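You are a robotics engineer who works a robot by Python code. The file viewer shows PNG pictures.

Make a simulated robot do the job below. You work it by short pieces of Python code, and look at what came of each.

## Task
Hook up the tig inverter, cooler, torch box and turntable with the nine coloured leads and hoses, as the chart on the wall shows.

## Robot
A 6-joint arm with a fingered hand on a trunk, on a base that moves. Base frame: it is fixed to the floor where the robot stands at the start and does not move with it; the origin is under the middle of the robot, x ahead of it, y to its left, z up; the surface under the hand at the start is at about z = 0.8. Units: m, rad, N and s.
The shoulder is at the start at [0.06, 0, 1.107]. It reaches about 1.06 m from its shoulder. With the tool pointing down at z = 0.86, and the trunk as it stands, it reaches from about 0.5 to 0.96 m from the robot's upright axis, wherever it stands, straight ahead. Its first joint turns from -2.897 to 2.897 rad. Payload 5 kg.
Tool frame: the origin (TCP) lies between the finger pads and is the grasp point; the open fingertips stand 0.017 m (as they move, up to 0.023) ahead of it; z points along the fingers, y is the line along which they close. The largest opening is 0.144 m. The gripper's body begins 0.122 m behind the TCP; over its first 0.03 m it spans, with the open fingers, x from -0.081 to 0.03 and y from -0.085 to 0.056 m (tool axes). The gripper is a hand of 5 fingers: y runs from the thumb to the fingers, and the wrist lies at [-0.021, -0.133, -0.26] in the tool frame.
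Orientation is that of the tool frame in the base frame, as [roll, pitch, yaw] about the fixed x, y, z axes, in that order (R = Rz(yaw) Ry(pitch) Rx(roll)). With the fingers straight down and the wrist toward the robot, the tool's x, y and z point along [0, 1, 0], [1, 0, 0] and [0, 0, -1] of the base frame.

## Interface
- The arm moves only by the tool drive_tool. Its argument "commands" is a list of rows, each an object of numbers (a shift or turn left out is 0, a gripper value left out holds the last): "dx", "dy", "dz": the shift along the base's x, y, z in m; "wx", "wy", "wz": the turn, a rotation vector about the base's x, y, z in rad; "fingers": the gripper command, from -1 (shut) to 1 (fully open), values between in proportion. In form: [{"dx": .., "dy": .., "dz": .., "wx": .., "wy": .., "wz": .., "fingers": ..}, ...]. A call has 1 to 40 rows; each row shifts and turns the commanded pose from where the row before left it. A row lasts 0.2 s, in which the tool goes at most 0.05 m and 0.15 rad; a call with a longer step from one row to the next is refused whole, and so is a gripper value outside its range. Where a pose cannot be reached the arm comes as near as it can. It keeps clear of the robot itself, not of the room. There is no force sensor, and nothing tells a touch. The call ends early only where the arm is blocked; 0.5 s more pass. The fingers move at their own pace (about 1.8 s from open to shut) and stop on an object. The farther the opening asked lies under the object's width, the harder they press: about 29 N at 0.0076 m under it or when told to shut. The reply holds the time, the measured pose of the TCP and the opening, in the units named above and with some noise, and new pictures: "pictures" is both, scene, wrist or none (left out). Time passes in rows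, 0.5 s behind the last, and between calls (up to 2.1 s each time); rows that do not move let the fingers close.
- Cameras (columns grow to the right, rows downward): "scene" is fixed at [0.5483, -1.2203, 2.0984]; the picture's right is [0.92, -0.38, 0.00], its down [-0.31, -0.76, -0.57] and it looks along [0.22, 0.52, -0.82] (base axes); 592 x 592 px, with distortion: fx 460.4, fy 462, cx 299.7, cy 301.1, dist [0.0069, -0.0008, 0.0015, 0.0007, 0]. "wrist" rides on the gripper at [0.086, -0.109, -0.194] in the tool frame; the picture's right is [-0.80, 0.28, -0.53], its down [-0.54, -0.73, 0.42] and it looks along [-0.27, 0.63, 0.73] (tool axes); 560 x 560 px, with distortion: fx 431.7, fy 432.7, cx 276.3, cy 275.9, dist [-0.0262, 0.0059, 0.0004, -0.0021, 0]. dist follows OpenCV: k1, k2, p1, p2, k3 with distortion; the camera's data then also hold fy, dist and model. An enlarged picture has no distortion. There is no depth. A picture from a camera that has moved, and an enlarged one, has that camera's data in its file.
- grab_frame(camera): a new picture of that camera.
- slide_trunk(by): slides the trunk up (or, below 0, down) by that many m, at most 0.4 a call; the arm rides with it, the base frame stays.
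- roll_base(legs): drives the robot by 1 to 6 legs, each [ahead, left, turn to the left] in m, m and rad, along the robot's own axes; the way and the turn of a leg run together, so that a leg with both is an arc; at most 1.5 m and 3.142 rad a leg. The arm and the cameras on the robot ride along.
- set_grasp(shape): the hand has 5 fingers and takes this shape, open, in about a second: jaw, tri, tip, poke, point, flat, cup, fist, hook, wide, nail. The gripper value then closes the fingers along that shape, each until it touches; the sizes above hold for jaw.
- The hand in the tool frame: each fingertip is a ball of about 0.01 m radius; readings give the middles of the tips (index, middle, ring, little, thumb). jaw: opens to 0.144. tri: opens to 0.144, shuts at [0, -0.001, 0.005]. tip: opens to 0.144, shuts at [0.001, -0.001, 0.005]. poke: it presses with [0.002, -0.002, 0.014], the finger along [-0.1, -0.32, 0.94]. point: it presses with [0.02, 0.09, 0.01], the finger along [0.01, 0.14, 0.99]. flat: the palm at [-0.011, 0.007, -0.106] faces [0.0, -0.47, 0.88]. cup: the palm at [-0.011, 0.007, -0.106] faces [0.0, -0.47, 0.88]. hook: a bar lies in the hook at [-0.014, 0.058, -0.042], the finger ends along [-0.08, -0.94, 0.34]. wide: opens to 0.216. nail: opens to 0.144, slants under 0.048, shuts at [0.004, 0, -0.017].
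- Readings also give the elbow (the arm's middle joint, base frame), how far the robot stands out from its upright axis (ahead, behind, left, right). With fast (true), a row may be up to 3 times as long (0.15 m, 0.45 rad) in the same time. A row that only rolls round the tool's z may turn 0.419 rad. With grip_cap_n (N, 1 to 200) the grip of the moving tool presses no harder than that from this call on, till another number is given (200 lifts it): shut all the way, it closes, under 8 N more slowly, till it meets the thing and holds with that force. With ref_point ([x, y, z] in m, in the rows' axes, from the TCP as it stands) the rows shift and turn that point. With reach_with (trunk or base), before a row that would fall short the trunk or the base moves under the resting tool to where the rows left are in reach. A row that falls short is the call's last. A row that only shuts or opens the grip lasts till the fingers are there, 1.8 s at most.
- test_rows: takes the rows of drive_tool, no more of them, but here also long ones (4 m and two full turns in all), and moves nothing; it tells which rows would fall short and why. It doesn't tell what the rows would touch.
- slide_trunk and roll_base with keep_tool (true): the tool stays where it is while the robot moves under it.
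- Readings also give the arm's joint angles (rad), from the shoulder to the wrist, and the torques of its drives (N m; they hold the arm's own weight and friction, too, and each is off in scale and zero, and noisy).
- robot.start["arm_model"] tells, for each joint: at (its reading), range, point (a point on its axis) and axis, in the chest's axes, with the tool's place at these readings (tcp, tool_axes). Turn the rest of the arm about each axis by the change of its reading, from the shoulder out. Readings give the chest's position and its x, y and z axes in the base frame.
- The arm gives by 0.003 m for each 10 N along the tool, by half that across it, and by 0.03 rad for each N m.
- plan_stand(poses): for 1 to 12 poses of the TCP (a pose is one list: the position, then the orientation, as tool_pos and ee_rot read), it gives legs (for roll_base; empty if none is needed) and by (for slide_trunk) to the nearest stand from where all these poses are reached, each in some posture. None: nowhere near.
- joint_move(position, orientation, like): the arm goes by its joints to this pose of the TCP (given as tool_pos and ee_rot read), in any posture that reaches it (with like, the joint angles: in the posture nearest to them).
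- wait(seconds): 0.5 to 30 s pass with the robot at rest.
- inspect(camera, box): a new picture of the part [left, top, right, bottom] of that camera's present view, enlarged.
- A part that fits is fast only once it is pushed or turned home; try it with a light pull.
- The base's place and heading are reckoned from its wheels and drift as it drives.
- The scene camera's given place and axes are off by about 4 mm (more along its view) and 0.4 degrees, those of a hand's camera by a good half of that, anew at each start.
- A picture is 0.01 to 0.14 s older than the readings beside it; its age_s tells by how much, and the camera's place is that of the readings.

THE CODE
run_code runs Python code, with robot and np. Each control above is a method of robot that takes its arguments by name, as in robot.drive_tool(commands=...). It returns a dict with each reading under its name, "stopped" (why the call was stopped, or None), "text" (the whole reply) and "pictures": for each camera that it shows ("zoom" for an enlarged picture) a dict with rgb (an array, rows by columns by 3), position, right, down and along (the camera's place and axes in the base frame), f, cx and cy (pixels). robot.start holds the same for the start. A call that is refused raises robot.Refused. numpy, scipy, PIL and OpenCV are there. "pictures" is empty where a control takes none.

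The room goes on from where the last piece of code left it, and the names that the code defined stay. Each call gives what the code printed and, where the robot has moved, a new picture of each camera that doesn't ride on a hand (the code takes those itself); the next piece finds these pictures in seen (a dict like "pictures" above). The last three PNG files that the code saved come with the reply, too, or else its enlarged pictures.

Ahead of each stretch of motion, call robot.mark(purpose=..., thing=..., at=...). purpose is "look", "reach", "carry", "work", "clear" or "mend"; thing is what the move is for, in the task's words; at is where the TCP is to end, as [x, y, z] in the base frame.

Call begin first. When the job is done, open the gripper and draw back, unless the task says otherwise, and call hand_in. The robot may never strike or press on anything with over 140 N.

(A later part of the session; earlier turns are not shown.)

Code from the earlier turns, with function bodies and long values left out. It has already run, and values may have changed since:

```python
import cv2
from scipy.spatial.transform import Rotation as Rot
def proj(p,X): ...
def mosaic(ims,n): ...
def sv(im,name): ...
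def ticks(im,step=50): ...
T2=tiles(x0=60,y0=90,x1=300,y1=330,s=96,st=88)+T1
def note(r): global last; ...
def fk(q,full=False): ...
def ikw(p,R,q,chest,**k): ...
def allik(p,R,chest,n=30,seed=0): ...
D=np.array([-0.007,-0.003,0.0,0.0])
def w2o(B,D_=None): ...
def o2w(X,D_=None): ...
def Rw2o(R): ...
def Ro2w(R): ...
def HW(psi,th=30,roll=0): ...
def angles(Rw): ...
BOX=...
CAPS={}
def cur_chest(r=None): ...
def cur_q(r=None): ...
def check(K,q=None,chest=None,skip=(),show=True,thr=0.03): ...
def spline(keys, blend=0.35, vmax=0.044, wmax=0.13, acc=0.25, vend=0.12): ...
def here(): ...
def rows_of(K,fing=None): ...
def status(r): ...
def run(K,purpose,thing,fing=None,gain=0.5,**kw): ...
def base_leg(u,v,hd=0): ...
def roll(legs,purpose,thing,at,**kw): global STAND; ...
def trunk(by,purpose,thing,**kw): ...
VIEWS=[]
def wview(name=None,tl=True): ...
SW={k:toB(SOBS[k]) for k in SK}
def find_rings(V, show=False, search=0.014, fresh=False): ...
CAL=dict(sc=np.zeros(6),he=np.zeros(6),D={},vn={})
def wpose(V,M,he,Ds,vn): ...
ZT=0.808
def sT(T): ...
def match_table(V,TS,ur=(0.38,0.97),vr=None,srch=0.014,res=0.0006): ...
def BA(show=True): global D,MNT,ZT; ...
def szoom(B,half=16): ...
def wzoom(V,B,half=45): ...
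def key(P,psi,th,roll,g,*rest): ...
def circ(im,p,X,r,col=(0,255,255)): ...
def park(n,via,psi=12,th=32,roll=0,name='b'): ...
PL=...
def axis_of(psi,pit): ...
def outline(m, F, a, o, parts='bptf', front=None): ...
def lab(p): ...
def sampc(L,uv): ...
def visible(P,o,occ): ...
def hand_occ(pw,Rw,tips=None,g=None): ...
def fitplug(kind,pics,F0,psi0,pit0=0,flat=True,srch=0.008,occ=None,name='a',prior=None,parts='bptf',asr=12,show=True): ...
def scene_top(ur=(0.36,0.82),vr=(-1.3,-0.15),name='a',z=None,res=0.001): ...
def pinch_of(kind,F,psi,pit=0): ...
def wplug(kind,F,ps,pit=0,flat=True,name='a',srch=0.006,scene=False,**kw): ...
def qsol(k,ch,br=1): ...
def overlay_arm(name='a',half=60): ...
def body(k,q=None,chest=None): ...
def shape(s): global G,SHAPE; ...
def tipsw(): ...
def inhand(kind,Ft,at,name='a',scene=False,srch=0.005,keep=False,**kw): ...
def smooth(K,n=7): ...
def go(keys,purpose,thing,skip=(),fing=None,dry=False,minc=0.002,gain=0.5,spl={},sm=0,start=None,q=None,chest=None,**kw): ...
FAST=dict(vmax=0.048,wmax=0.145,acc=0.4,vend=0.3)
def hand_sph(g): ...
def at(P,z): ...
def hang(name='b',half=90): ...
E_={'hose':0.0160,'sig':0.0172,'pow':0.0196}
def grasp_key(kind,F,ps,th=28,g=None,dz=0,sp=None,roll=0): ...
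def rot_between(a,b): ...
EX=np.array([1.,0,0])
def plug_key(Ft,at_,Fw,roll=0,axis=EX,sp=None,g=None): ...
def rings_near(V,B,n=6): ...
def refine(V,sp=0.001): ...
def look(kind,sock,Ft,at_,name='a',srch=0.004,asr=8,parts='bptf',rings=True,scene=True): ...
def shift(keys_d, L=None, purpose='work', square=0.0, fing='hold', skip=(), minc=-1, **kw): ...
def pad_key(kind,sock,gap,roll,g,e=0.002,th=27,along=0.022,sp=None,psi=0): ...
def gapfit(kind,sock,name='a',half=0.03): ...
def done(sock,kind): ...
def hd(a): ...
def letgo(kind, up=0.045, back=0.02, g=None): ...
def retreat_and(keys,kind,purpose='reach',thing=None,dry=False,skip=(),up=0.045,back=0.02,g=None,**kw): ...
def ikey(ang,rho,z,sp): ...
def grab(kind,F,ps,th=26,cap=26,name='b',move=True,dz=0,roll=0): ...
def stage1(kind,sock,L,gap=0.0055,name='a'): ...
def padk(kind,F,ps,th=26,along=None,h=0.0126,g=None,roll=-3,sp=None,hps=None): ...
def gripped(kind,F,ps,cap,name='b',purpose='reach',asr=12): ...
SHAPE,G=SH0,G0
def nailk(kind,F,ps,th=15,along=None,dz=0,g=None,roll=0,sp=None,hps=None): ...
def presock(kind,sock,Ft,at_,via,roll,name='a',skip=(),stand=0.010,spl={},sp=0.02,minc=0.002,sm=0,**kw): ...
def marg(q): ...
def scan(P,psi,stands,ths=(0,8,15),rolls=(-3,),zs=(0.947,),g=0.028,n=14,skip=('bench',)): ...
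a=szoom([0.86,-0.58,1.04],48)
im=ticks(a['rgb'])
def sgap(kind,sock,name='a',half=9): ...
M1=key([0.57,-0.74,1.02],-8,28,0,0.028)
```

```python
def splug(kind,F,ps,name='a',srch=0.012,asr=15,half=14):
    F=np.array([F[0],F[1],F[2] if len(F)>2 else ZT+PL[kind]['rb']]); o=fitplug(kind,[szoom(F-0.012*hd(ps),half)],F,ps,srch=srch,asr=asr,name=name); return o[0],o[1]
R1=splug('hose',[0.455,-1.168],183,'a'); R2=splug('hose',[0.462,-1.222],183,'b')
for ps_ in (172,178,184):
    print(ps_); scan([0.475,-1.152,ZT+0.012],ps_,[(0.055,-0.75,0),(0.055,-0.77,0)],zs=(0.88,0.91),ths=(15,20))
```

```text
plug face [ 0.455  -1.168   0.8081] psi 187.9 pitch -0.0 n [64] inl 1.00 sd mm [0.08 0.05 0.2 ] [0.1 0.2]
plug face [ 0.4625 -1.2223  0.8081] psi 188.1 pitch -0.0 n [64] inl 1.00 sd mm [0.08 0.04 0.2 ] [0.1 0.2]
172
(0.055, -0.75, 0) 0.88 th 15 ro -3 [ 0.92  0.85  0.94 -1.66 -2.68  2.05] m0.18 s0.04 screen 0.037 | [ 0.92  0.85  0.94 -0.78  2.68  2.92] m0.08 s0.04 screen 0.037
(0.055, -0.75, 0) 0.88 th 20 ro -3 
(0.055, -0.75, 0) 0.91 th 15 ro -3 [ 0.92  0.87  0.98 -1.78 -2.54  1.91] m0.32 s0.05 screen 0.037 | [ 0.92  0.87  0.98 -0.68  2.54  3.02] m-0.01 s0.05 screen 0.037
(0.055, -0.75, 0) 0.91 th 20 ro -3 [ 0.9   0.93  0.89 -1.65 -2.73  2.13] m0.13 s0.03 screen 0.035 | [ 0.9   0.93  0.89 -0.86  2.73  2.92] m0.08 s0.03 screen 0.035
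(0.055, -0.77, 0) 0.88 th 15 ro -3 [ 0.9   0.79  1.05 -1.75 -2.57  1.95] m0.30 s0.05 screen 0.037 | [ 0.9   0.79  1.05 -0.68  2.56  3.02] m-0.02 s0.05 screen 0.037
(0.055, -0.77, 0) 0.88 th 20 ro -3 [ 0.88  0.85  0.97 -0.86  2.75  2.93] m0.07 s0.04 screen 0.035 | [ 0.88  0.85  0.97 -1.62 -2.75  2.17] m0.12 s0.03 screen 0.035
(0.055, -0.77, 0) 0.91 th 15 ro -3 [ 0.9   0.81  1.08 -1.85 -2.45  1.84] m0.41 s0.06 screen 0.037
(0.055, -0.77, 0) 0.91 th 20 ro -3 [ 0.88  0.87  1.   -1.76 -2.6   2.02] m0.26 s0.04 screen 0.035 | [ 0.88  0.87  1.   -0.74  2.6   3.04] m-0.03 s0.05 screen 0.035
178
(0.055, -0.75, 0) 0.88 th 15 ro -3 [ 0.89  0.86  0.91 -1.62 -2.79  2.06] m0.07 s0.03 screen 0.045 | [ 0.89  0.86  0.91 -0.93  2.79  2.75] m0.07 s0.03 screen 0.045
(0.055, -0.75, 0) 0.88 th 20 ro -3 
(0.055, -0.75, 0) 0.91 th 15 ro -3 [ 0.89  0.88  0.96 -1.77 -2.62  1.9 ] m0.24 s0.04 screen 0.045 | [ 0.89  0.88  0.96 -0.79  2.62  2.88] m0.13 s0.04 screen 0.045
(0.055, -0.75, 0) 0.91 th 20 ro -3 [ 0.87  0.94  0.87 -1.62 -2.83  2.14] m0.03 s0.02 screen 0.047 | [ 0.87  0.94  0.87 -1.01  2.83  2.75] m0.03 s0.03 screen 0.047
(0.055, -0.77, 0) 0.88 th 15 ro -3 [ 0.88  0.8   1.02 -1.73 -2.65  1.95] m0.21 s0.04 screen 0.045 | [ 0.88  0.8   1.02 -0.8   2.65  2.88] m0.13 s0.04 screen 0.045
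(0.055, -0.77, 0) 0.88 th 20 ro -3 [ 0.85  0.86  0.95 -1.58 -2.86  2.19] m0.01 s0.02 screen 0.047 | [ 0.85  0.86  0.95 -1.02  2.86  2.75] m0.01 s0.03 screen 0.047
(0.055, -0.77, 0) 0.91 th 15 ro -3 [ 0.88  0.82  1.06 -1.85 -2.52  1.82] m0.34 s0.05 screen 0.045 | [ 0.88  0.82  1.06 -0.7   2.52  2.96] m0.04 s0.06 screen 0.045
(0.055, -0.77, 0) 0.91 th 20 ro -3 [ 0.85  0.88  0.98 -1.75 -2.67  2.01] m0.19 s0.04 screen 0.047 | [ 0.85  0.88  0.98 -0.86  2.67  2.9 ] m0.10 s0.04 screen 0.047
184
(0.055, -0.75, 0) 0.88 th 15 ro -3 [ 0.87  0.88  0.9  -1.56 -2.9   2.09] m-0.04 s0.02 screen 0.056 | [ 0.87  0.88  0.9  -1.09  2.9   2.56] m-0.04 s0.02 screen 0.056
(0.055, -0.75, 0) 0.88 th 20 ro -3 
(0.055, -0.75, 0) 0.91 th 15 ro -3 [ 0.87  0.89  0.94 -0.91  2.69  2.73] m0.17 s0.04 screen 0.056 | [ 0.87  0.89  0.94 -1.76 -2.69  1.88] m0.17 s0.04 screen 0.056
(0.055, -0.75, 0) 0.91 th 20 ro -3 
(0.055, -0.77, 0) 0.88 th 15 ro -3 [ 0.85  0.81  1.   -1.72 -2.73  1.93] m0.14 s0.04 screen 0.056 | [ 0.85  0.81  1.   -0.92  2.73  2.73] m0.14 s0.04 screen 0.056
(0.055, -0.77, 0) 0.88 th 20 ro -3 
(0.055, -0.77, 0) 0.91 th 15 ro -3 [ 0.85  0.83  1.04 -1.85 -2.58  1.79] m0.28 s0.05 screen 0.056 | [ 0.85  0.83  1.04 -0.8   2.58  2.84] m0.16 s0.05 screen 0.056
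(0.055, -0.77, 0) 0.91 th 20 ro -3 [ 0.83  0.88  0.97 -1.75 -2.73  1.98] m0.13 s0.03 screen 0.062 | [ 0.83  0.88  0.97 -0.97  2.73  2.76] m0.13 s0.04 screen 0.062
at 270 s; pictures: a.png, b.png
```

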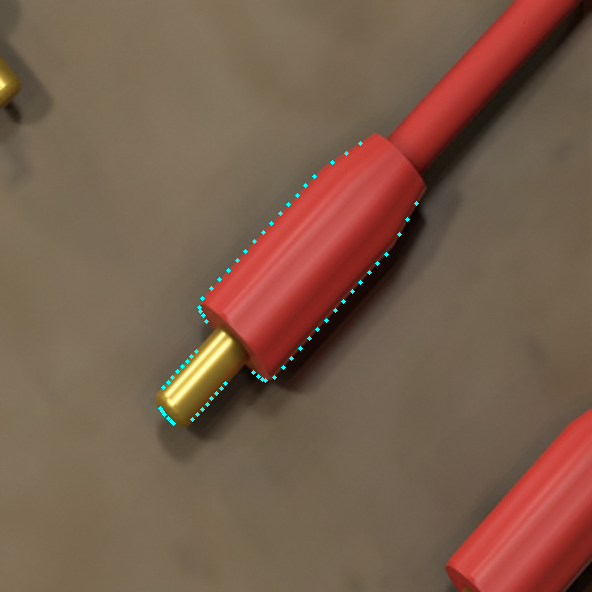

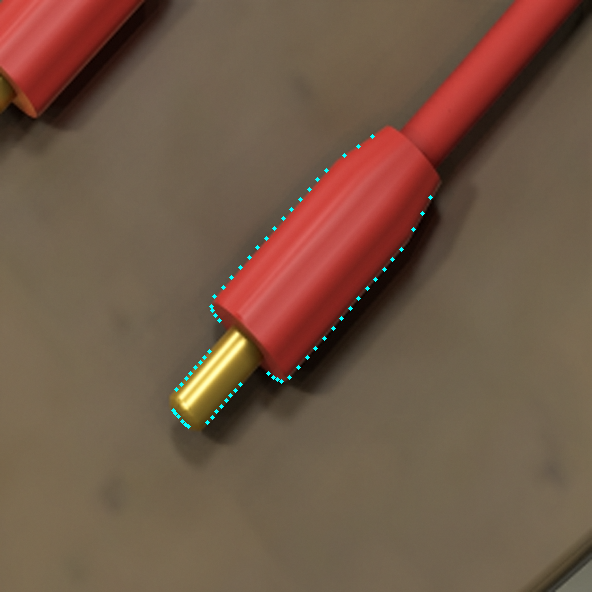

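```python
TH='red hose'
roll([base_leg(0.055,-0.77,0)],'reach',TH,np.array(here()[:3])+[0,-0.084,0])
trunk(-0.038,'reach',TH)
V=wview('b'); print(list(find_rings(V,fresh=True))); match_table(V,T2,srch=0.008); BA(); status(last)
```

```text
t 271.2 stopped None tcp [ 0.5708 -0.8269  1.0034] ang [-8.4 27.8  0.1] gap 0.029 q [-0.27 -0.26  2.11 -1.26  1.52  1.95] tq [ -0.02 -11.02 -16.52  -2.72  -0.77  -0.05] chest [ 0.051 -0.767  0.948]
[0.2213, -0.7396, 0.235]
t 272.2 stopped None tcp [ 0.5702 -0.828   0.967 ] ang [-8.6 27.9  0.2] gap 0.029 q [-0.27 -0.26  2.11 -1.26  1.52  1.96] tq [ -0.39 -10.44 -15.9   -2.55  -0.86  -0.06] chest [ 0.05  -0.769  0.911]
['i_purge', 'i_plus', 'i_auto', 'u_earth', 'u_purge', 'u_start']
matches 37 25 median [0.1 0.4]
rms 0.47 views 12 scene [ 13.3   8.2 -10.9   0.5   2.6   0.5] 
he [ 1.   2.4  0.8  1.4 -3.6  0.9] +- [0.8 0.5 1.2 0.8 0.6 1.2] D [-12.2  -3.6   0.   -1.8] rows 0.8595 0.9344 ZT 0.7999 +- 0.0014 span 0.8837
t 272.2 stopped None tcp [ 0.5704 -0.8275  0.967 ] ang [-8.5 27.9  0.2] gap 0.029 q [-0.27 -0.26  2.11 -1.26  1.52  1.96] tq [ -0.39 -10.44 -15.9   -2.55  -0.86  -0.06] chest [ 0.05  -0.769  0.911]
at 272 s; pictures: scene, b.png
```

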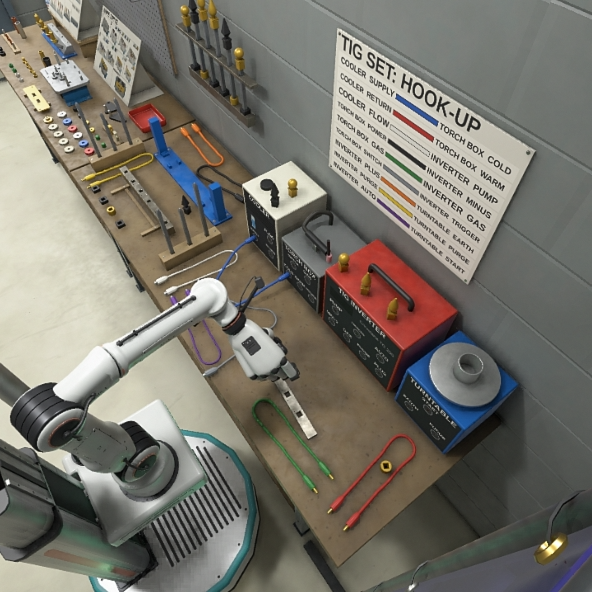

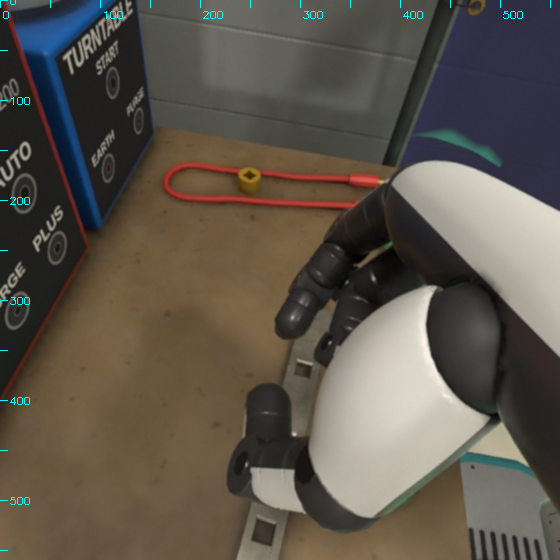

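```python
def fkw(q,ch=None):
    ch=ch or cur_chest(); t,R=fk(q); return o2w(ch[1]@t+ch[0]),Ro2w(ch[1]@R)
def qof(k,q0,ch=None):
    ch=ch or cur_chest(); q,e,s=ikw(w2o(np.array(k[:3])),Rw2o(HW(*k[3:6])),np.array(q0,float),ch,it=80,lim=False); assert e<2e-4,e; return q
def wp(k,q0,sp=None,ch=None):
    q=qof(k,q0,ch); return list(k[:3])+list(q[3:])+[k[6],sp if sp else (k[7] if len(k)>7 else None)]
def hyb(way,ch=None,q=None,start=None,blend=0.45,vmax=0.046,wmax=0.14,acc=0.3,vend=0.12,g0=None):
    # way: [u,v,z,q5,q6,q7,gap,speed]; position and wrist joints are blended, the arm joints follow
    ch=ch or cur_chest(); k0=here() if start is None else list(start); q=qof(k0,cur_q() if q is None else q,ch)
    W=np.array([list(k0[:3])+list(q[3:])+[k0[6]]]+[w[:7] for w in way],float); sp=[vmax]+[(w[7] if len(w)>7 and w[7] else vmax) for w in way]; n=len(W)
    cost=lambda a,b:max(np.linalg.norm(b[:3]-a[:3])/vmax,np.linalg.norm(b[3:6]-a[3:6])/wmax,1e-6); Ls=[cost(W[i],W[i+1]) for i in range(n-1)]
    pts=[W[0]]; caps=[sp[1]]
    for i in range(1,n):
        if i<n-1: m=blend*min(Ls[i-1],Ls[i])*1.4; a=W[i]+(W[i-1]-W[i])*min(m/Ls[i-1],0.5); b=W[i]+(W[i+1]-W[i])*min(m/Ls[i],0.5)
        else: a=b=W[i]
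        s=pts[-1]
        for t in np.linspace(0,1,21)[1:]: pts.append(s+(a-s)*t); caps.append(sp[i])
        if i<n-1:
            for t in np.linspace(0,1,17)[1:]: pts.append((1-t)**2*a+2*t*(1-t)*W[i]+t*t*b); caps.append(sp[i] if t<0.5 else sp[i+1])
    pts=np.array(pts); caps=np.array(caps); Ks=[]; Rs=[]; prev=np.array(k0[3:6]); Qs=[]
    for x in pts:
        q[3:]=x[3:6]; tg=ch[1].T@(w2o(x[:3])-ch[0])
        for _ in range(30):
            t,R,P,A=fk(q,True); e=tg-t
            if np.linalg.norm(e)<1e-6: break
            J=np.cross(A[:3],t-P[:3]).T; d=np.linalg.solve(J.T@J+1e-6*np.eye(3),J.T@e); q[:3]+=d*min(1,0.3/np.abs(d).max())
        if np.linalg.norm(e)>2e-4: raise RuntimeError('out of reach at %s'%x.round(2))
        Rw=Ro2w(ch[1]@R); a=angles(Rw); a+=360*np.round((prev-a)/360); prev=a; Ks.append(np.r_[x[:3],a,x[6]]); Rs.append(Rw); Qs.append(q.copy())
    Ks=np.array(Ks); Rs=Rot.from_matrix(Rs); dw=(Rs[1:]*Rs[:-1].inv()).magnitude(); dp=np.linalg.norm(np.diff(Ks[:,:3],axis=0),axis=1); dq=np.abs(np.diff(Qs,axis=0)).max(1)
    ds=np.maximum(np.maximum(np.maximum(dp/vmax,dw/wmax),dq/0.2),1e-7); vel=np.r_[vend,np.minimum(1,np.maximum(caps[1:]/vmax,0.01))]; vel[-1]=min(vel[-1],vend); vel[0]=min(vel[1],0.2)
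    for i in range(1,len(vel)): vel[i]=min(vel[i],np.sqrt(vel[i-1]**2+2*acc*ds[i-1]))
    for i in range(len(vel)-2,-1,-1): vel[i]=min(vel[i],np.sqrt(vel[i+1]**2+2*acc*ds[i]))
    t=np.r_[0,np.cumsum(ds/((vel[1:]+vel[:-1])/2))]; nr=max(1,int(np.ceil(t[-1]))); tt=np.linspace(0,t[-1],nr+1)
    return np.stack([np.interp(tt,t,Ks[:,j]) for j in range(7)],1)
def goK(K,purpose,thing,skip=(),fing=None,dry=False,minc=0.002,gain=0.5,q=None,chest=None,show=False,**kw):
    Q,E,b=check(K,q,chest,skip=skip); go.Q=Q; bad=[n for n,x in b.items() if x[0]<minc]
    if show:
        for k,qq in list(zip(K,Q))[::max(1,len(K)//12)]+[(K[-1],Q[-1])]: print('     ',k[:3].round(3),k[3:6].round(0),'pin',(HW(*k[3:6])@[0.956,0,0.292]).round(2),qq.round(2))
    if chest is None and q is None:
        t=robot.test_rows(commands=rows_of(K,fing)[:40])
        if 'every row is in reach' not in t['text']:
            print(t['text'])
            if not dry: raise RuntimeError('test_rows')
    if dry: return K
    if E.max()>0.001 or bad: raise RuntimeError('check failed %s'%bad)
    return run(K,purpose,thing,fing=fing,gain=gain,**kw)
E_.update(hose=0.0115,sig=0.0115,pow=0.0135)
F,ps=R1
kh=nailk('hose',F,ps,th=17,along=0.0195,dz=0.028,roll=-1,hps=186)
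w1=wp(kh,[0.85,0.83,1.04,-0.8,2.58,2.84]); print(np.round(w1[:7],3))
w0=list(w1); w0[0]+=0.0; w0[1]+=0.03; w0[2]+=0.06; w0[4]-=0.15; w0[5]-=0.08
K=hyb([w0,w1]); goK(K,'reach',TH,dry=True,show=True)
```

```text
[ 0.472 -1.165  0.822 -1.052  2.812  2.648  0.028]
rows 24 ikerr 0.0000@0 dqmax 0.08 qmin [-0.28 -0.25  0.92 -1.26  1.52  1.96] qmax [ 0.83  0.86  2.11 -1.05  2.81  2.65] qend [ 0.83  0.86  0.92 -1.05  2.81  2.65]
   near: 
      [ 0.57  -0.827  0.967] [-9. 28.  0.] pin [ 0.97 -0.15  0.19] [-0.28 -0.25  2.11 -1.26  1.52  1.96]
      [ 0.565 -0.846  0.962] [-16.  27.   2.] pin [ 0.94 -0.28  0.18] [-0.24 -0.22  2.07 -1.25  1.59  2.  ]
      [ 0.554 -0.878  0.953] [-30.  26.   4.] pin [ 0.85 -0.51  0.15] [-0.16 -0.14  2.   -1.23  1.71  2.06]
      [ 0.543 -0.912  0.944] [-46.  24.   6.] pin [ 0.68 -0.72  0.12] [-0.06 -0.05  1.92 -1.21  1.83  2.13]
      [ 0.533 -0.944  0.935] [-61.  22.   7.] pin [ 0.47 -0.88  0.09] [ 0.04  0.04  1.83 -1.18  1.95  2.19]
      [ 0.523 -0.975  0.926] [-77.  21.   8.] pin [ 0.22 -0.97  0.06] [ 0.14  0.13  1.72 -1.16  2.07  2.25]
      [ 0.513 -1.006  0.918] [-92.  19.   8.] pin [-0.05 -1.    0.04] [ 0.25  0.23  1.62 -1.14  2.18  2.31]
      [ 0.504 -1.036  0.909] [-108.   18.    8.] pin [-0.31 -0.95  0.01] [ 0.37  0.32  1.51 -1.12  2.29  2.37]
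      [ 0.494 -1.067  0.901] [-124.   16.    7.] pin [-0.55 -0.83 -0.01] [ 0.48  0.42  1.39 -1.1   2.41  2.43]
      [ 0.484 -1.097  0.892] [-139.   15.    6.] pin [-0.75 -0.66 -0.03] [ 0.59  0.52  1.27 -1.08  2.52  2.49]
      [ 0.475 -1.128  0.879] [-154.   14.    4.] pin [-0.9  -0.43 -0.04] [ 0.71  0.62  1.14 -1.06  2.64  2.56]
      [ 0.472 -1.154  0.844] [-168.   16.    1.] pin [-0.98 -0.21 -0.02] [ 0.79  0.78  1.   -1.05  2.76  2.62]
      [ 0.472 -1.165  0.822] [-174.   17.   -1.] pin [-0.99 -0.1   0.  ] [ 0.83  0.86  0.92 -1.05  2.81  2.65]
      [ 0.472 -1.165  0.822] [-174.   17.   -1.] pin [-0.99 -0.1   0.  ] [ 0.83  0.86  0.92 -1.05  2.81  2.65]
at 272 s; pictures: scene
```

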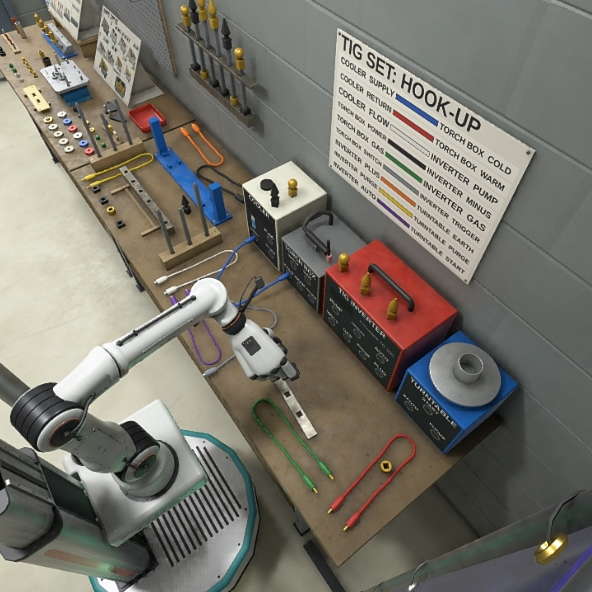

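```python
kh=nailk('hose',F,ps-360,th=14,along=0.0195,dz=0.028,roll=-1,hps=186-360,g=0.024)
w1=wp(kh,[0.85,0.83,1.04,-0.8,2.58,2.84]); print(np.round(w1[:7],3))
w0=list(w1); w0[1]+=0.03; w0[2]+=0.05; w0[4]-=0.13; w0[5]-=0.07
goK(hyb([w0,w1],wmax=0.147,acc=0.4,vend=0.2),'reach',TH); tipsw()
o=wplug('hose',F,ps,name='a',srch=0.005); VIEWS.pop()
sv(ticks(robot.grab_frame(camera='wrist')['pictures']['wrist']['rgb']),'b')
```

```text
[ 0.473 -1.165  0.822 -0.926  2.698  2.717  0.024]
rows 22 ikerr 0.0000@21 dqmax 0.09 qmin [-0.28 -0.25  0.96 -1.26  1.52  1.96] qmax [ 0.84  0.83  2.11 -0.93  2.7   2.72] qend [ 0.84  0.83  0.96 -0.93  2.7   2.72]
   near: 
t 277.1 stopped None tcp [ 0.473  -1.1653  0.8196] ang [-174.    14.1   -1. ] gap 0.0264 q [ 0.84  0.83  0.96 -0.92  2.69  2.72] tq [  1.48 -30.85 -13.38   0.68   1.41   0.  ] chest [ 0.051 -0.77   0.912]
   err mm [ 0.1 -0.2 -2. ] deg [0.02 0.1  0.05]
   tips world [array([ 0.4716, -1.1419,  0.8356]), array([ 0.4767, -1.1895,  0.8377])] [0.0027, 0.0237, -0.0154] [0.0034, -0.0241, -0.0183]
plug face [ 0.4564 -1.1679  0.8082] psi 188.7 pitch -0.0 n [52] inl 0.83 sd mm [0.05 0.1  0.2 ] [0.2 0.2]
   in tool: face [ 0.0134 -0.001   0.0156] axis [ 0.969 -0.044  0.243] pinch pt [-0.0072 -0.0002  0.0288] along 0.0182 tool [ 0.473  -1.1653  0.8201]
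at 277 s; pictures: scene, a.png, b.png
```

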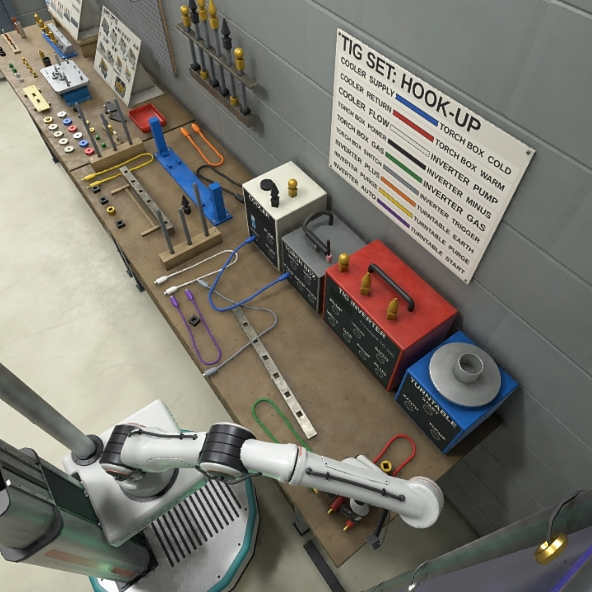

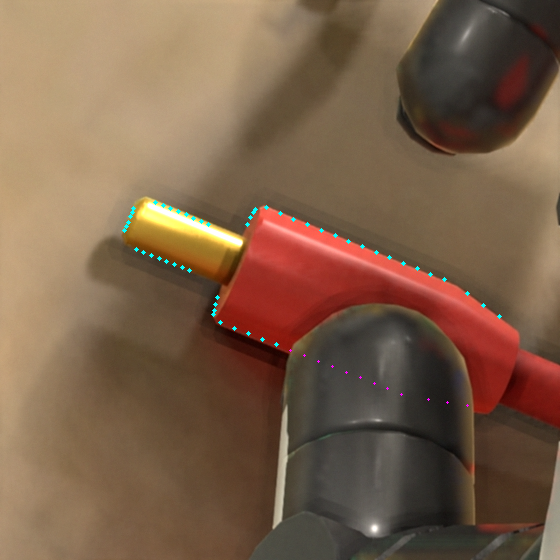

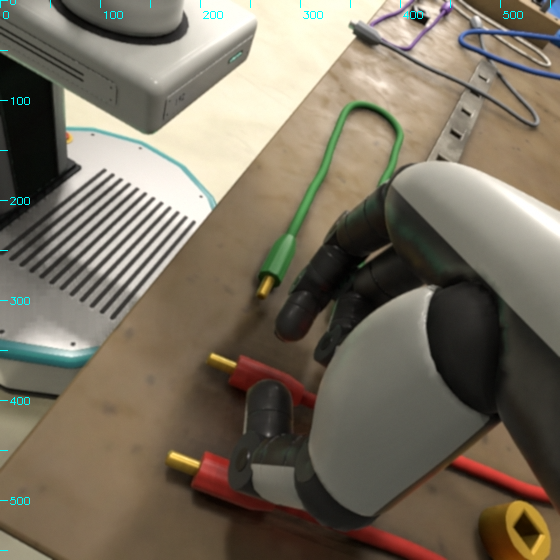

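```python
F,ps=o[0],o[1]-360
def cap_plug(name,kind,F,ps): m=PL[kind]; F=np.array([F[0],F[1],ZT+m['rb']]); CAPS[name]=(F-0.005*hd(ps),F-(m['Lb']+0.003)*hd(ps),m['rb'])
cap_plug('red2','hose',R2[0],R2[1]); cap_plug('green1','hose',[0.503,-1.098],-88); cap_plug('green2','hose',[0.448,-1.10],-88)
def nudge_keys(kind,F,ps,th,hps,side=1,d=0.022,dps=-4,along=None,g=0.024,hi=None):
    rt=side*np.array([np.sin(np.radians(ps)),-np.cos(np.radians(ps)),0]); hi=hi or 2*PL[kind]['rb']+0.0045-E_[kind]
    k0=nailk(kind,F,ps,th=th,along=along,dz=hi,roll=-1,hps=hps,g=g,sp=0.009)
    k1=nailk(kind,F+0.55*d*rt,ps,th=th,along=along,dz=hi-0.0015,roll=-1,hps=hps+dps*0.5,g=g,sp=0.008)
    k2=nailk(kind,F+d*rt,ps,th=th,along=along,dz=0.002,roll=-3,hps=hps+dps,g=g,sp=0.007)
    k3=nailk(kind,F+d*rt,ps,th=th,along=along,dz=0,roll=-3,hps=hps+dps,g=g,sp=0.004)
    return [k0,k1,k2,k3],F+(d-0.004)*rt
ks,F2=nudge_keys('hose',F,ps,17,ps-1,along=0.0195)
K=spline([here()]+ks); goK(K,'reach',TH,dry=True,skip=['bench'])
```

```text
rows 7 ikerr 0.0000@0 dqmax 0.05 qmin [ 0.82  0.83  0.96 -0.95  2.58  2.73] qmax [ 0.84  0.86  1.06 -0.81  2.69  2.87] qend [ 0.83  0.83  1.06 -0.81  2.58  2.87]
   near: red2 -0.001(tIP@3), green1 0.003(rPIP@7), green2 0.007(iDIP@7)
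at 277 s; pictures: scene
```

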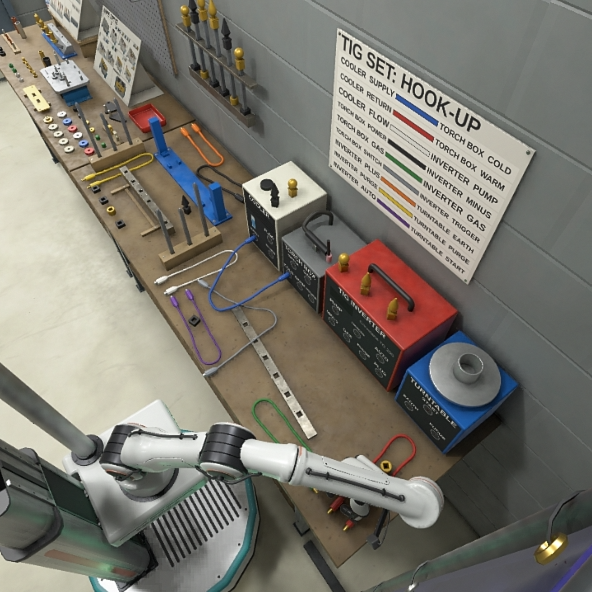

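```python
ks,F2=nudge_keys('hose',F,ps,17,ps-1,along=0.0195,hi=0.0108); ks[-1][2]+=0.0005
goK(spline([here()]+ks),'reach',TH,skip=['bench'],minc=-0.001,gain=0.2); tipsw()
o=wplug('hose',F2,ps-4,name='a',srch=0.007); VIEWS.pop()
```

```text
rows 7 ikerr 0.0000@0 dqmax 0.05 qmin [ 0.82  0.83  0.96 -0.96  2.58  2.72] qmax [ 0.84  0.86  1.05 -0.81  2.7   2.87] qend [ 0.83  0.83  1.05 -0.81  2.58  2.87]
   near: red2 -0.000(tIP@3), green1 0.004(rPIP@7), green2 0.007(iDIP@7)
t 278.8 stopped None tcp [ 0.4703 -1.1446  0.7958] ang [-176.1   17.    -2.8] gap 0.0261 q [ 0.83  0.84  1.04 -0.83  2.6   2.85] tq [ -0.55 -30.43 -12.21   1.03   1.54  -0.08] chest [ 0.051 -0.77   0.912]
   err mm [ 0.2 -2.2  1.5] deg [-0.23  0.02  0.26]
   tips world [array([ 0.4706, -1.1216,  0.8124]), array([ 0.4741, -1.1693,  0.8131])] [0.0027, 0.0237, -0.0154] [0.0034, -0.0241, -0.0183]
plug face [ 0.4545 -1.1491  0.8084] psi -180.1 pitch -0.0 n [53] inl 0.87 sd mm [0.06 0.12 0.2 ] [0.2 0.2]
   in tool: face [ 0.0192 -0.0033 -0.0075] axis [0.952 0.069 0.297] pinch pt [-0.0011 -0.0046  0.0047] along 0.0182 tool [ 0.4703 -1.1441  0.7957]
at 279 s; pictures: scene, a.png
```

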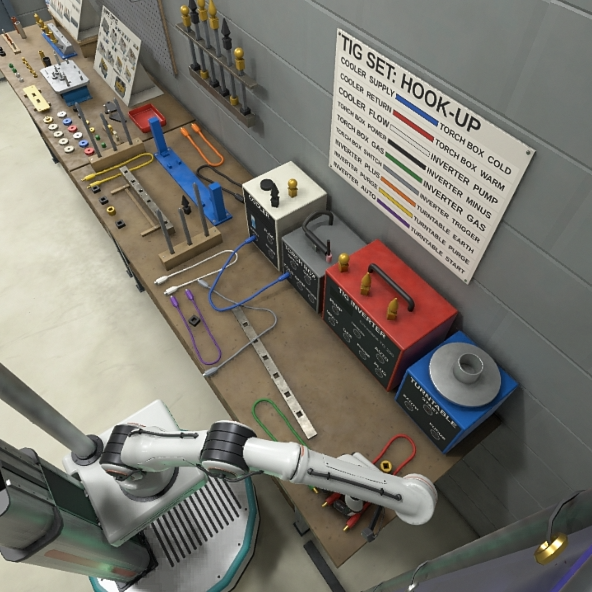

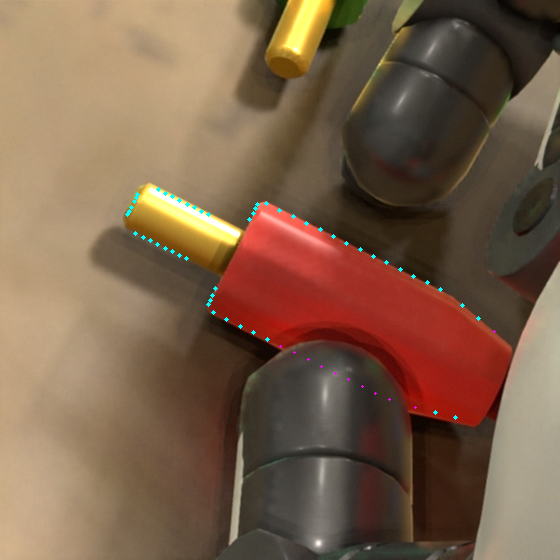

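```python
F,ps=o[0],o[1]
Ft,at_=gripped('hose',F,ps+2,22)
CAPS.pop('red2')
q0=cur_q(); k=here()
khang=key([0.56,-1.06,1.44],-35,80,0,0.0165)
S=allik(w2o(np.array(khang[:3])),Rw2o(HW(*khang[3:6])),cur_chest(),n=14); print([(q.round(2),round(s,2)) for q,s in S])
for ps_,th_,P_ in [(-60,60,[0.52,-1.12,1.42]),(-30,70,[0.60,-1.0,1.42]),(0,85,[0.66,-0.9,1.42]),(-30,85,[0.66,-0.9,1.42]),(-30,60,[0.62,-0.9,1.40])]:
    kk=key(P_,ps_,th_,0,0.0165); S=allik(w2o(np.array(kk[:3])),Rw2o(HW(*kk[3:6])),cur_chest(),n=14); print(ps_,th_,P_,[(q.round(2),round(s,2)) for q,s in S if q[4]>0])
```

```text
t 280.4 stopped None tcp [ 0.4702 -1.1442  0.7961] ang [-176.1   17.    -2.8] gap 0.0088 q [ 0.83  0.84  1.04 -0.83  2.6   2.85] tq [ -0.54 -30.46 -12.7    0.65   1.35  -0.14] chest [ 0.051 -0.77   0.912]
   tips [0.0052, 0.0122, -0.0166] [0.0038, -0.0157, -0.0194]
   tips world [array([ 0.4693, -1.1329,  0.8141]), array([ 0.4734, -1.1607,  0.815 ])] [0.0052, 0.0122, -0.0166] [0.0038, -0.0157, -0.0194]
plug face [ 0.4544 -1.1471  0.8085] psi -175.6 pitch -0.1 n [50] inl 0.72 sd mm [0.06 0.13 0.2 ] [0.2 0.2]
   in tool: face [ 0.0191 -0.0015 -0.0073] axis [ 0.956 -0.009  0.294] pinch pt [-0.0015 -0.0014  0.0049] along 0.0184 tool [ 0.4703 -1.1438  0.796 ]
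[(array([ 0.11, -0.21,  1.39, -1.69,  1.47,  2.14]), np.float64(0.09)), (array([ 0.11, -0.21,  1.39,  2.3 , -1.47, -0.15]), np.float64(0.1))]
-60 60 [0.52, -1.12, 1.42] [(array([ 0.21,  0.21,  0.74, -2.03,  2.25,  1.41]), np.float64(0.05))]
-30 70 [0.6, -1.0, 1.42] [(array([-0.02, -0.12,  1.24, -1.66,  1.66,  1.89]), np.float64(0.09))]
0 85 [0.66, -0.9, 1.42] [(array([-0.02, -0.32,  1.6 , -1.36,  0.88,  2.33]), np.float64(0.08))]
-30 85 [0.66, -0.9, 1.42] [(array([-0.27, -0.01,  1.3 , -2.01,  1.76,  2.25]), np.float64(0.09))]
-30 60 [0.62, -0.9, 1.4] [(array([-0.26,  0.06,  1.  , -1.9 ,  2.11,  1.58]), np.float64(0.07))]
at 280 s; pictures: scene, b.png
```

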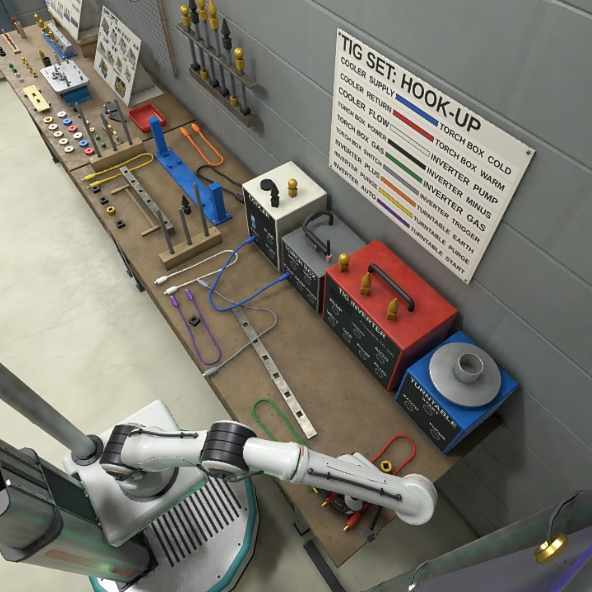

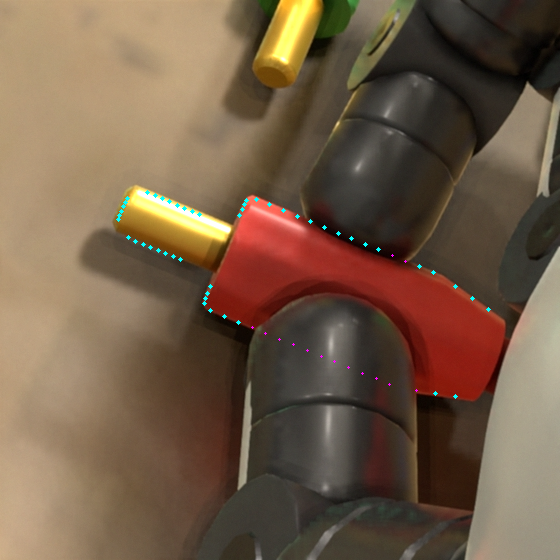

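```python
way=[[0.485,-1.143,0.86,-0.86,2.58,2.78,0.0165,0.025],[0.535,-1.14,1.07,-1.2,2.3,2.4,0.0165],[0.55,-1.13,1.37,-1.6,1.75,2.1,0.0165],[0.60,-1.02,1.44,-1.62,1.5,2.1,0.0165,0.035],[0.64,-0.92,1.44,-1.62,1.4,2.1,0.0165,0.03]]
K=smooth(hyb(way,acc=0.25),5); goK(K,'carry',TH,fing='hold',dry=True,show=True,skip=['bench'])
```

```text
rows 32 ikerr 0.0000@1 dqmax 0.08 qmin [-0.16 -0.23  1.05 -1.62  1.4   2.1 ] qmax [ 0.83  0.83  1.39 -0.82  2.59  2.87] qend [-0.16 -0.23  1.39 -1.62  1.4   2.1 ]
   near: green1 0.004(rPIP@0), green2 0.008(iDIP@0)
      [ 0.47  -1.143  0.795] [-176.   17.   -3.] pin [-1.   -0.06  0.  ] [ 0.83  0.83  1.05 -0.82  2.59  2.87]
      [ 0.472 -1.143  0.805] [-175.   16.   -2.] pin [-1.   -0.08 -0.01] [ 0.82  0.81  1.06 -0.82  2.58  2.85]
      [ 0.479 -1.143  0.832] [-172.   14.    1.] pin [-0.99 -0.15 -0.05] [ 0.8   0.75  1.07 -0.84  2.58  2.82]
      [ 0.489 -1.143  0.875] [-164.   12.    7.] pin [-0.95 -0.28 -0.08] [ 0.75  0.65  1.08 -0.9   2.56  2.75]
      [ 0.5   -1.142  0.924] [-153.   12.   14.] pin [-0.88 -0.47 -0.09] [ 0.68  0.55  1.1  -0.99  2.51  2.65]
      [ 0.513 -1.141  0.979] [-139.   15.   21.] pin [-0.74 -0.67 -0.04] [ 0.6   0.44  1.13 -1.08  2.45  2.55]
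      [ 0.524 -1.14   1.037] [-123.   21.   28.] pin [-0.57 -0.82  0.06] [ 0.52  0.33  1.15 -1.17  2.36  2.46]
      [ 0.532 -1.139  1.1  ] [-106.   30.   31.] pin [-0.38 -0.9   0.19] [ 0.44  0.23  1.18 -1.27  2.27  2.36]
      [ 0.539 -1.137  1.168] [-88.  42.  32.] pin [-0.19 -0.91  0.35] [ 0.37  0.13  1.2  -1.36  2.16  2.28]
      [ 0.544 -1.134  1.24 ] [-72.  54.  28.] pin [-0.01 -0.85  0.53] [ 0.31  0.04  1.22 -1.46  2.03  2.2 ]
      [ 0.55  -1.125  1.312] [-58.  64.  21.] pin [ 0.14 -0.72  0.68] [ 0.25 -0.03  1.24 -1.54  1.88  2.14]
      [ 0.563 -1.1    1.371] [-46.  71.  14.] pin [ 0.26 -0.56  0.79] [ 0.18 -0.1   1.27 -1.59  1.73  2.11]
      [ 0.583 -1.057  1.41 ] [-36.  76.   8.] pin [ 0.34 -0.41  0.85] [ 0.09 -0.16  1.31 -1.62  1.6   2.1 ]
      [ 0.606 -1.004  1.432] [-27.  78.   4.] pin [ 0.4  -0.27  0.87] [-0.01 -0.2   1.34 -1.62  1.51  2.1 ]
      [ 0.625 -0.956  1.439] [-20.  79.   1.] pin [ 0.43 -0.18  0.88] [-0.1  -0.23  1.37 -1.62  1.44  2.1 ]
      [ 0.637 -0.928  1.44 ] [-16.  79.  -0.] pin [ 0.45 -0.12  0.89] [-0.15 -0.23  1.39 -1.62  1.41  2.1 ]
      [ 0.64 -0.92  1.44] [-15.  79.  -1.] pin [ 0.45 -0.11  0.89] [-0.16 -0.23  1.39 -1.62  1.4   2.1 ]
      [ 0.64 -0.92  1.44] [-15.  79.  -1.] pin [ 0.45 -0.11  0.89] [-0.16 -0.23  1.39 -1.62  1.4   2.1 ]
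at 280 s; pictures: scene
```

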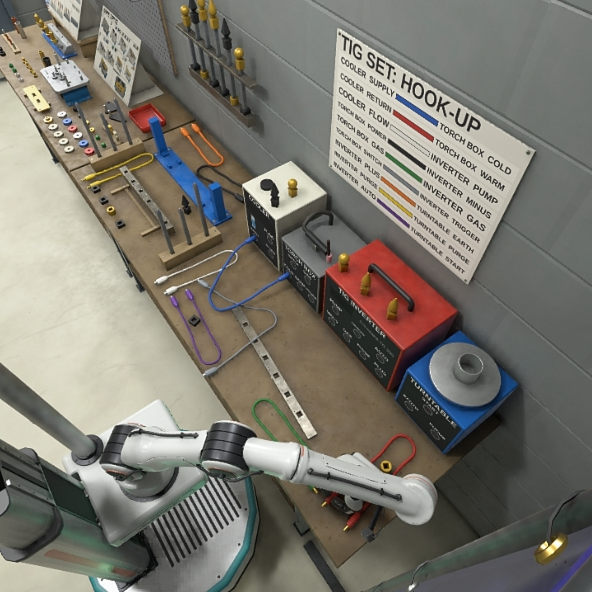

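```python
way=[[0.485,-1.152,0.86,-0.86,2.6,2.8,0.0165,0.025],[0.53,-1.205,1.06,-1.2,2.35,2.42,0.0165],[0.54,-1.19,1.36,-1.55,1.7,2.15,0.0165],[0.59,-1.05,1.44,-1.62,1.5,2.1,0.0165,0.035],[0.64,-0.92,1.44,-1.62,1.4,2.1,0.0165,0.03]]
K=smooth(hyb(way,acc=0.25),6); goK(K,'carry',TH,fing='hold',skip=['bench']); tipsw()
a=hang('b',110)
sv(ticks(robot.grab_frame(camera='wrist')['pictures']['wrist']['rgb']),'a')
```

```text
rows 34 ikerr 0.0000@11 dqmax 0.08 qmin [-0.16 -0.23  1.   -1.62  1.4   2.1 ] qmax [ 0.83  0.83  1.39 -0.82  2.59  2.87] qend [-0.16 -0.23  1.39 -1.62  1.4   2.1 ]
   near: green1 0.004(rPIP@0), green2 0.008(iDIP@0)
t 287.5 stopped None tcp [ 0.6403 -0.919   1.441 ] ang [-15.1  79.4  -0.7] gap 0.0049 q [-0.15 -0.23  1.39 -1.61  1.4   2.1 ] tq [  0.68 -11.67 -15.7   -3.17  -2.75  -0.22] chest [ 0.05  -0.769  0.91 ]
   err mm [0.3 1.  1. ] deg [-0.01 -0.14 -0.11]
   tips world [array([ 0.6236, -0.9257,  1.4481]), array([ 0.6302, -0.8982,  1.4496])] [0.0042, 0.0109, -0.0154] [0.0059, -0.0173, -0.0165]
at 288 s; pictures: scene, b.png, a.png
```

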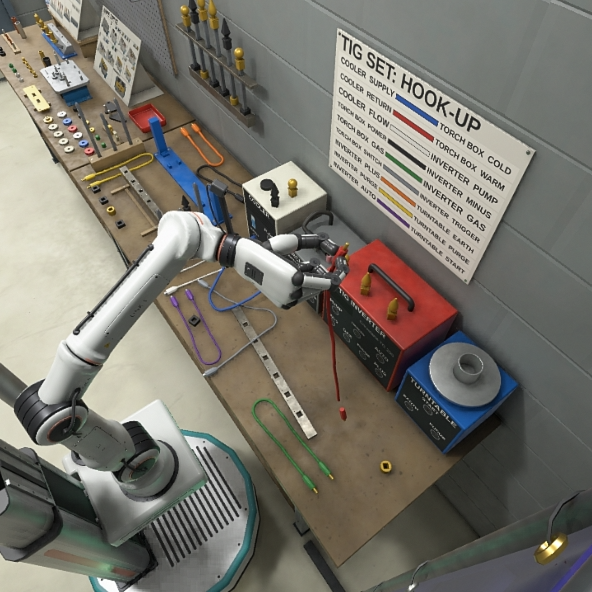

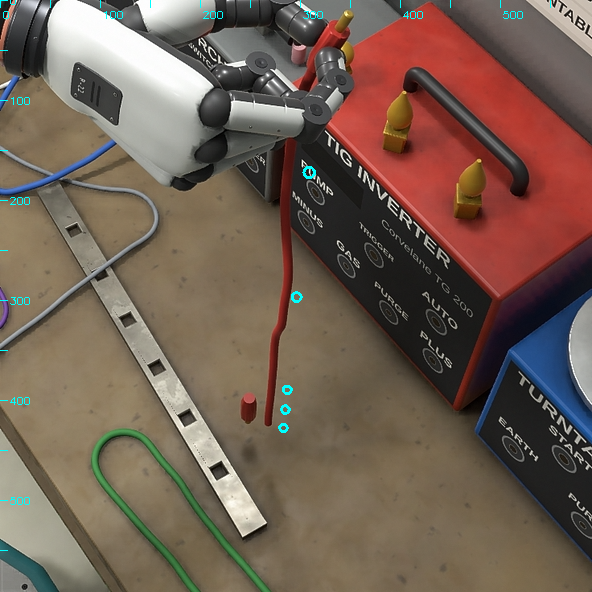

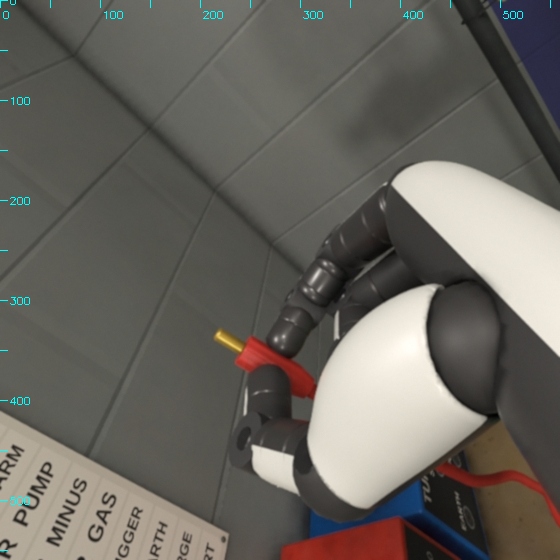

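```python
ims=[]
for i in range(3):
    a=szoom([0.60,-0.915,0.85],25); ims.append(a['rgb'])
sv(mosaic(ims,3),'a')
o=inhand('hose',Ft,at_,name='b',srch=0.006,asr=16)
```

```text
plug face [ 0.6364 -0.9156  1.4624] psi -19.1 pitch 67.1 n [47] inl 0.96 sd mm [0.61 0.63 0.33] [1.8 1.5]
   in tool: face [ 0.0208 -0.0022 -0.008 ] axis [0.976 0.039 0.213] pinch pt [-0.0011 -0.003   0.0055] along 0.0193 tool [ 0.6397 -0.9191  1.4405]
at 292 s; pictures: a.png, b.png
```

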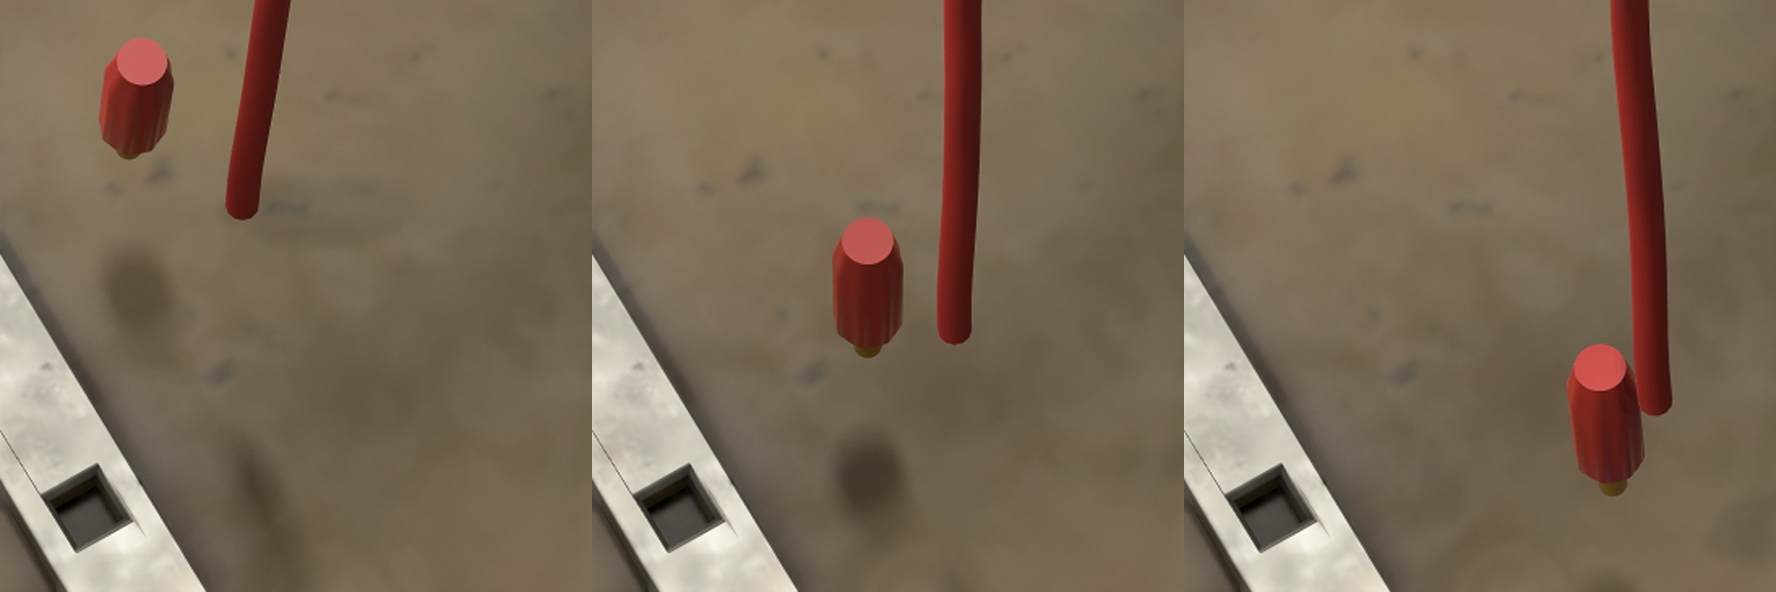

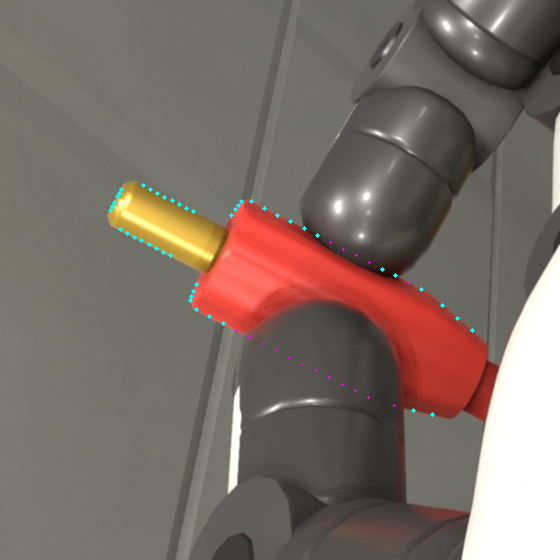

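```python
Ft,at_=o[3],o[4]
rs=[robot.grab_frame(camera='wrist') for _ in range(4)]
print(rs[0].keys()); print(rs[0]['text'][:600])
print(np.array([r['pictures']['wrist']['position'] for r in rs]).round(4))
```

```text
dict_keys(['stopped', 'text', 'taken', 'pictures'])
taken
[[ 0.6559 -0.6325  1.5594]
 [ 0.6559 -0.6325  1.5594]
 [ 0.6559 -0.6326  1.5594]
 [ 0.6559 -0.6326  1.5594]]
at 294 s; pictures: none, as the robot has not moved
```

```python
XOFF=np.zeros(6)
def look(kind,sock,Ft,at_,name='a',srch=0.004,asr=8,parts='bptf',rings=True,scene=True):
    global XOFF
    m=PL[kind]; V=wview(tl=False); S=SW[sock]; i=len(VIEWS)-1; CAL['vn'].pop(i,None); V['rings']={}
    if rings: rings_near(V,S)
    if len(V['rings'])>=2: XOFF=refine(V)
    else: CAL['vn'][i]=XOFF
    x=XOFF; pw,Rw,pc,_=wpose(V,MNT,CAL['he'],D,x); F=pw+Rw@Ft; a=Rw@at_; c=F+0.0*a
    pics=[wzoom(V,c,int(432*(0.042 if kind!='pow' else 0.048)/np.linalg.norm(c-pc)))]+([szoom(c+0.004*a,13)] if scene else [])
    tips=np.array(last['fingertips']); ym=(tips[0][1]+tips[4][1])/2
    def prior(y):
        aa=Rw.T@axis_of(y[3],y[4]); f=Rw.T@(y[:3]-pw); cc=f-aa*np.dot(f-G,aa); return [(cc[1]-ym-0.0005)/0.001]
    F,ps,pit=fitplug(kind,pics,F,np.degrees(np.arctan2(a[1],a[0])),np.degrees(np.arcsin(a[2])),flat=False,srch=srch,asr=asr,occ=hand_occ(pw,Rw),name=None,prior=prior,parts=parts)
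    ims=fitplug.ims; t=np.linspace(0,2*np.pi,24)[:,None]
    for im,p in zip(ims,pics):
        for u,v in proj(p,S+0.0147*(np.cos(t)*[0,1,0]+np.sin(t)*[0,0,1])): cv2.circle(im,(int(round(u)),int(round(v))),1,(255,255,0),-1)
    if name: sv(mosaic(ims,len(ims)),name)
    a=axis_of(np.radians(ps),np.radians(pit)); tip=F+m['Lp']*a; Ft2=Rw.T@(F-pw); at2=Rw.T@a; cc=Ft2-at2*np.dot(Ft2-G,at2)-G
    print('   tip-socket mm',((tip-S)*1000).round(1),'face gap %.1f'%((S[0]-F[0])*1000),'| in tool',Ft2.round(4),at2.round(3),'th %.1f e %.1f along %.1f'%(np.degrees(np.arctan2(at2[2],at2[0])),np.hypot(cc[0],cc[2])*1000,np.dot(Ft2-G,at2)*1000),'| tool-cmd',((pw-np.array(here()[:3]))*1000).round(1))
    VIEWS.pop(); CAL['vn'].pop(i,None)
    return dict(F=F,a=a,tip=tip,Ft=Ft2,at=at2,pw=pw,Rw=Rw)
SOCK='t_warm'; RO=16; g=0.0165
via=[key([0.665,-0.925,1.385],-15,79,0,g,0.025),key([0.52,-0.85,1.29],-15,72,0,g),key([0.47,-0.72,1.13],-8,52,0,g),key([0.56,-0.61,0.97],0,28,8,g)]
kend=plug_key(Ft,at_,SW[SOCK]-[0.0157+0.04,0,0],RO,sp=0.03)
K=go(via+[kend],'carry',TH,fing='hold',dry=True,sm=3); print(go.Q[::4].round(2))
check([np.array(plug_key(Ft,at_,SW[SOCK],RO)[:7])],q=go.Q[-1]);
```

```text
rows 27 ikerr 0.0000@13 dqmax 0.13 qmin [-0.82 -0.57  1.38 -1.85  1.33  1.8 ] qmax [-0.14  0.4   2.09 -0.87  2.07  2.28] qend [-0.45  0.4   1.5  -0.87  1.48  1.8 ]
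   near: 
[[-0.16 -0.23  1.38 -1.62  1.4   2.1 ]
 [-0.14 -0.23  1.52 -1.62  1.33  2.24]
 [-0.38 -0.49  1.88 -1.77  1.62  2.22]
 [-0.75 -0.55  2.07 -1.84  2.05  2.1 ]
 [-0.79 -0.33  2.06 -1.47  1.89  2.18]
 [-0.63 -0.01  1.88 -1.12  1.58  2.09]
 [-0.49  0.3   1.61 -0.92  1.47  1.88]]
rows 0 ikerr 0.0000@0 dqmax 0.00 qmin [-0.41  0.56  1.28 -0.89  1.54  1.7 ] qmax [-0.41  0.56  1.28 -0.89  1.54  1.7 ] qend [-0.41  0.56  1.28 -0.89  1.54  1.7 ]
   near: tbox 0.008(itip@0), P_t_cold 0.011(tIP@0), torch 0.024(cam@0), those 0.027(cam@0)
at 294 s; pictures: none, as the robot has not moved
```

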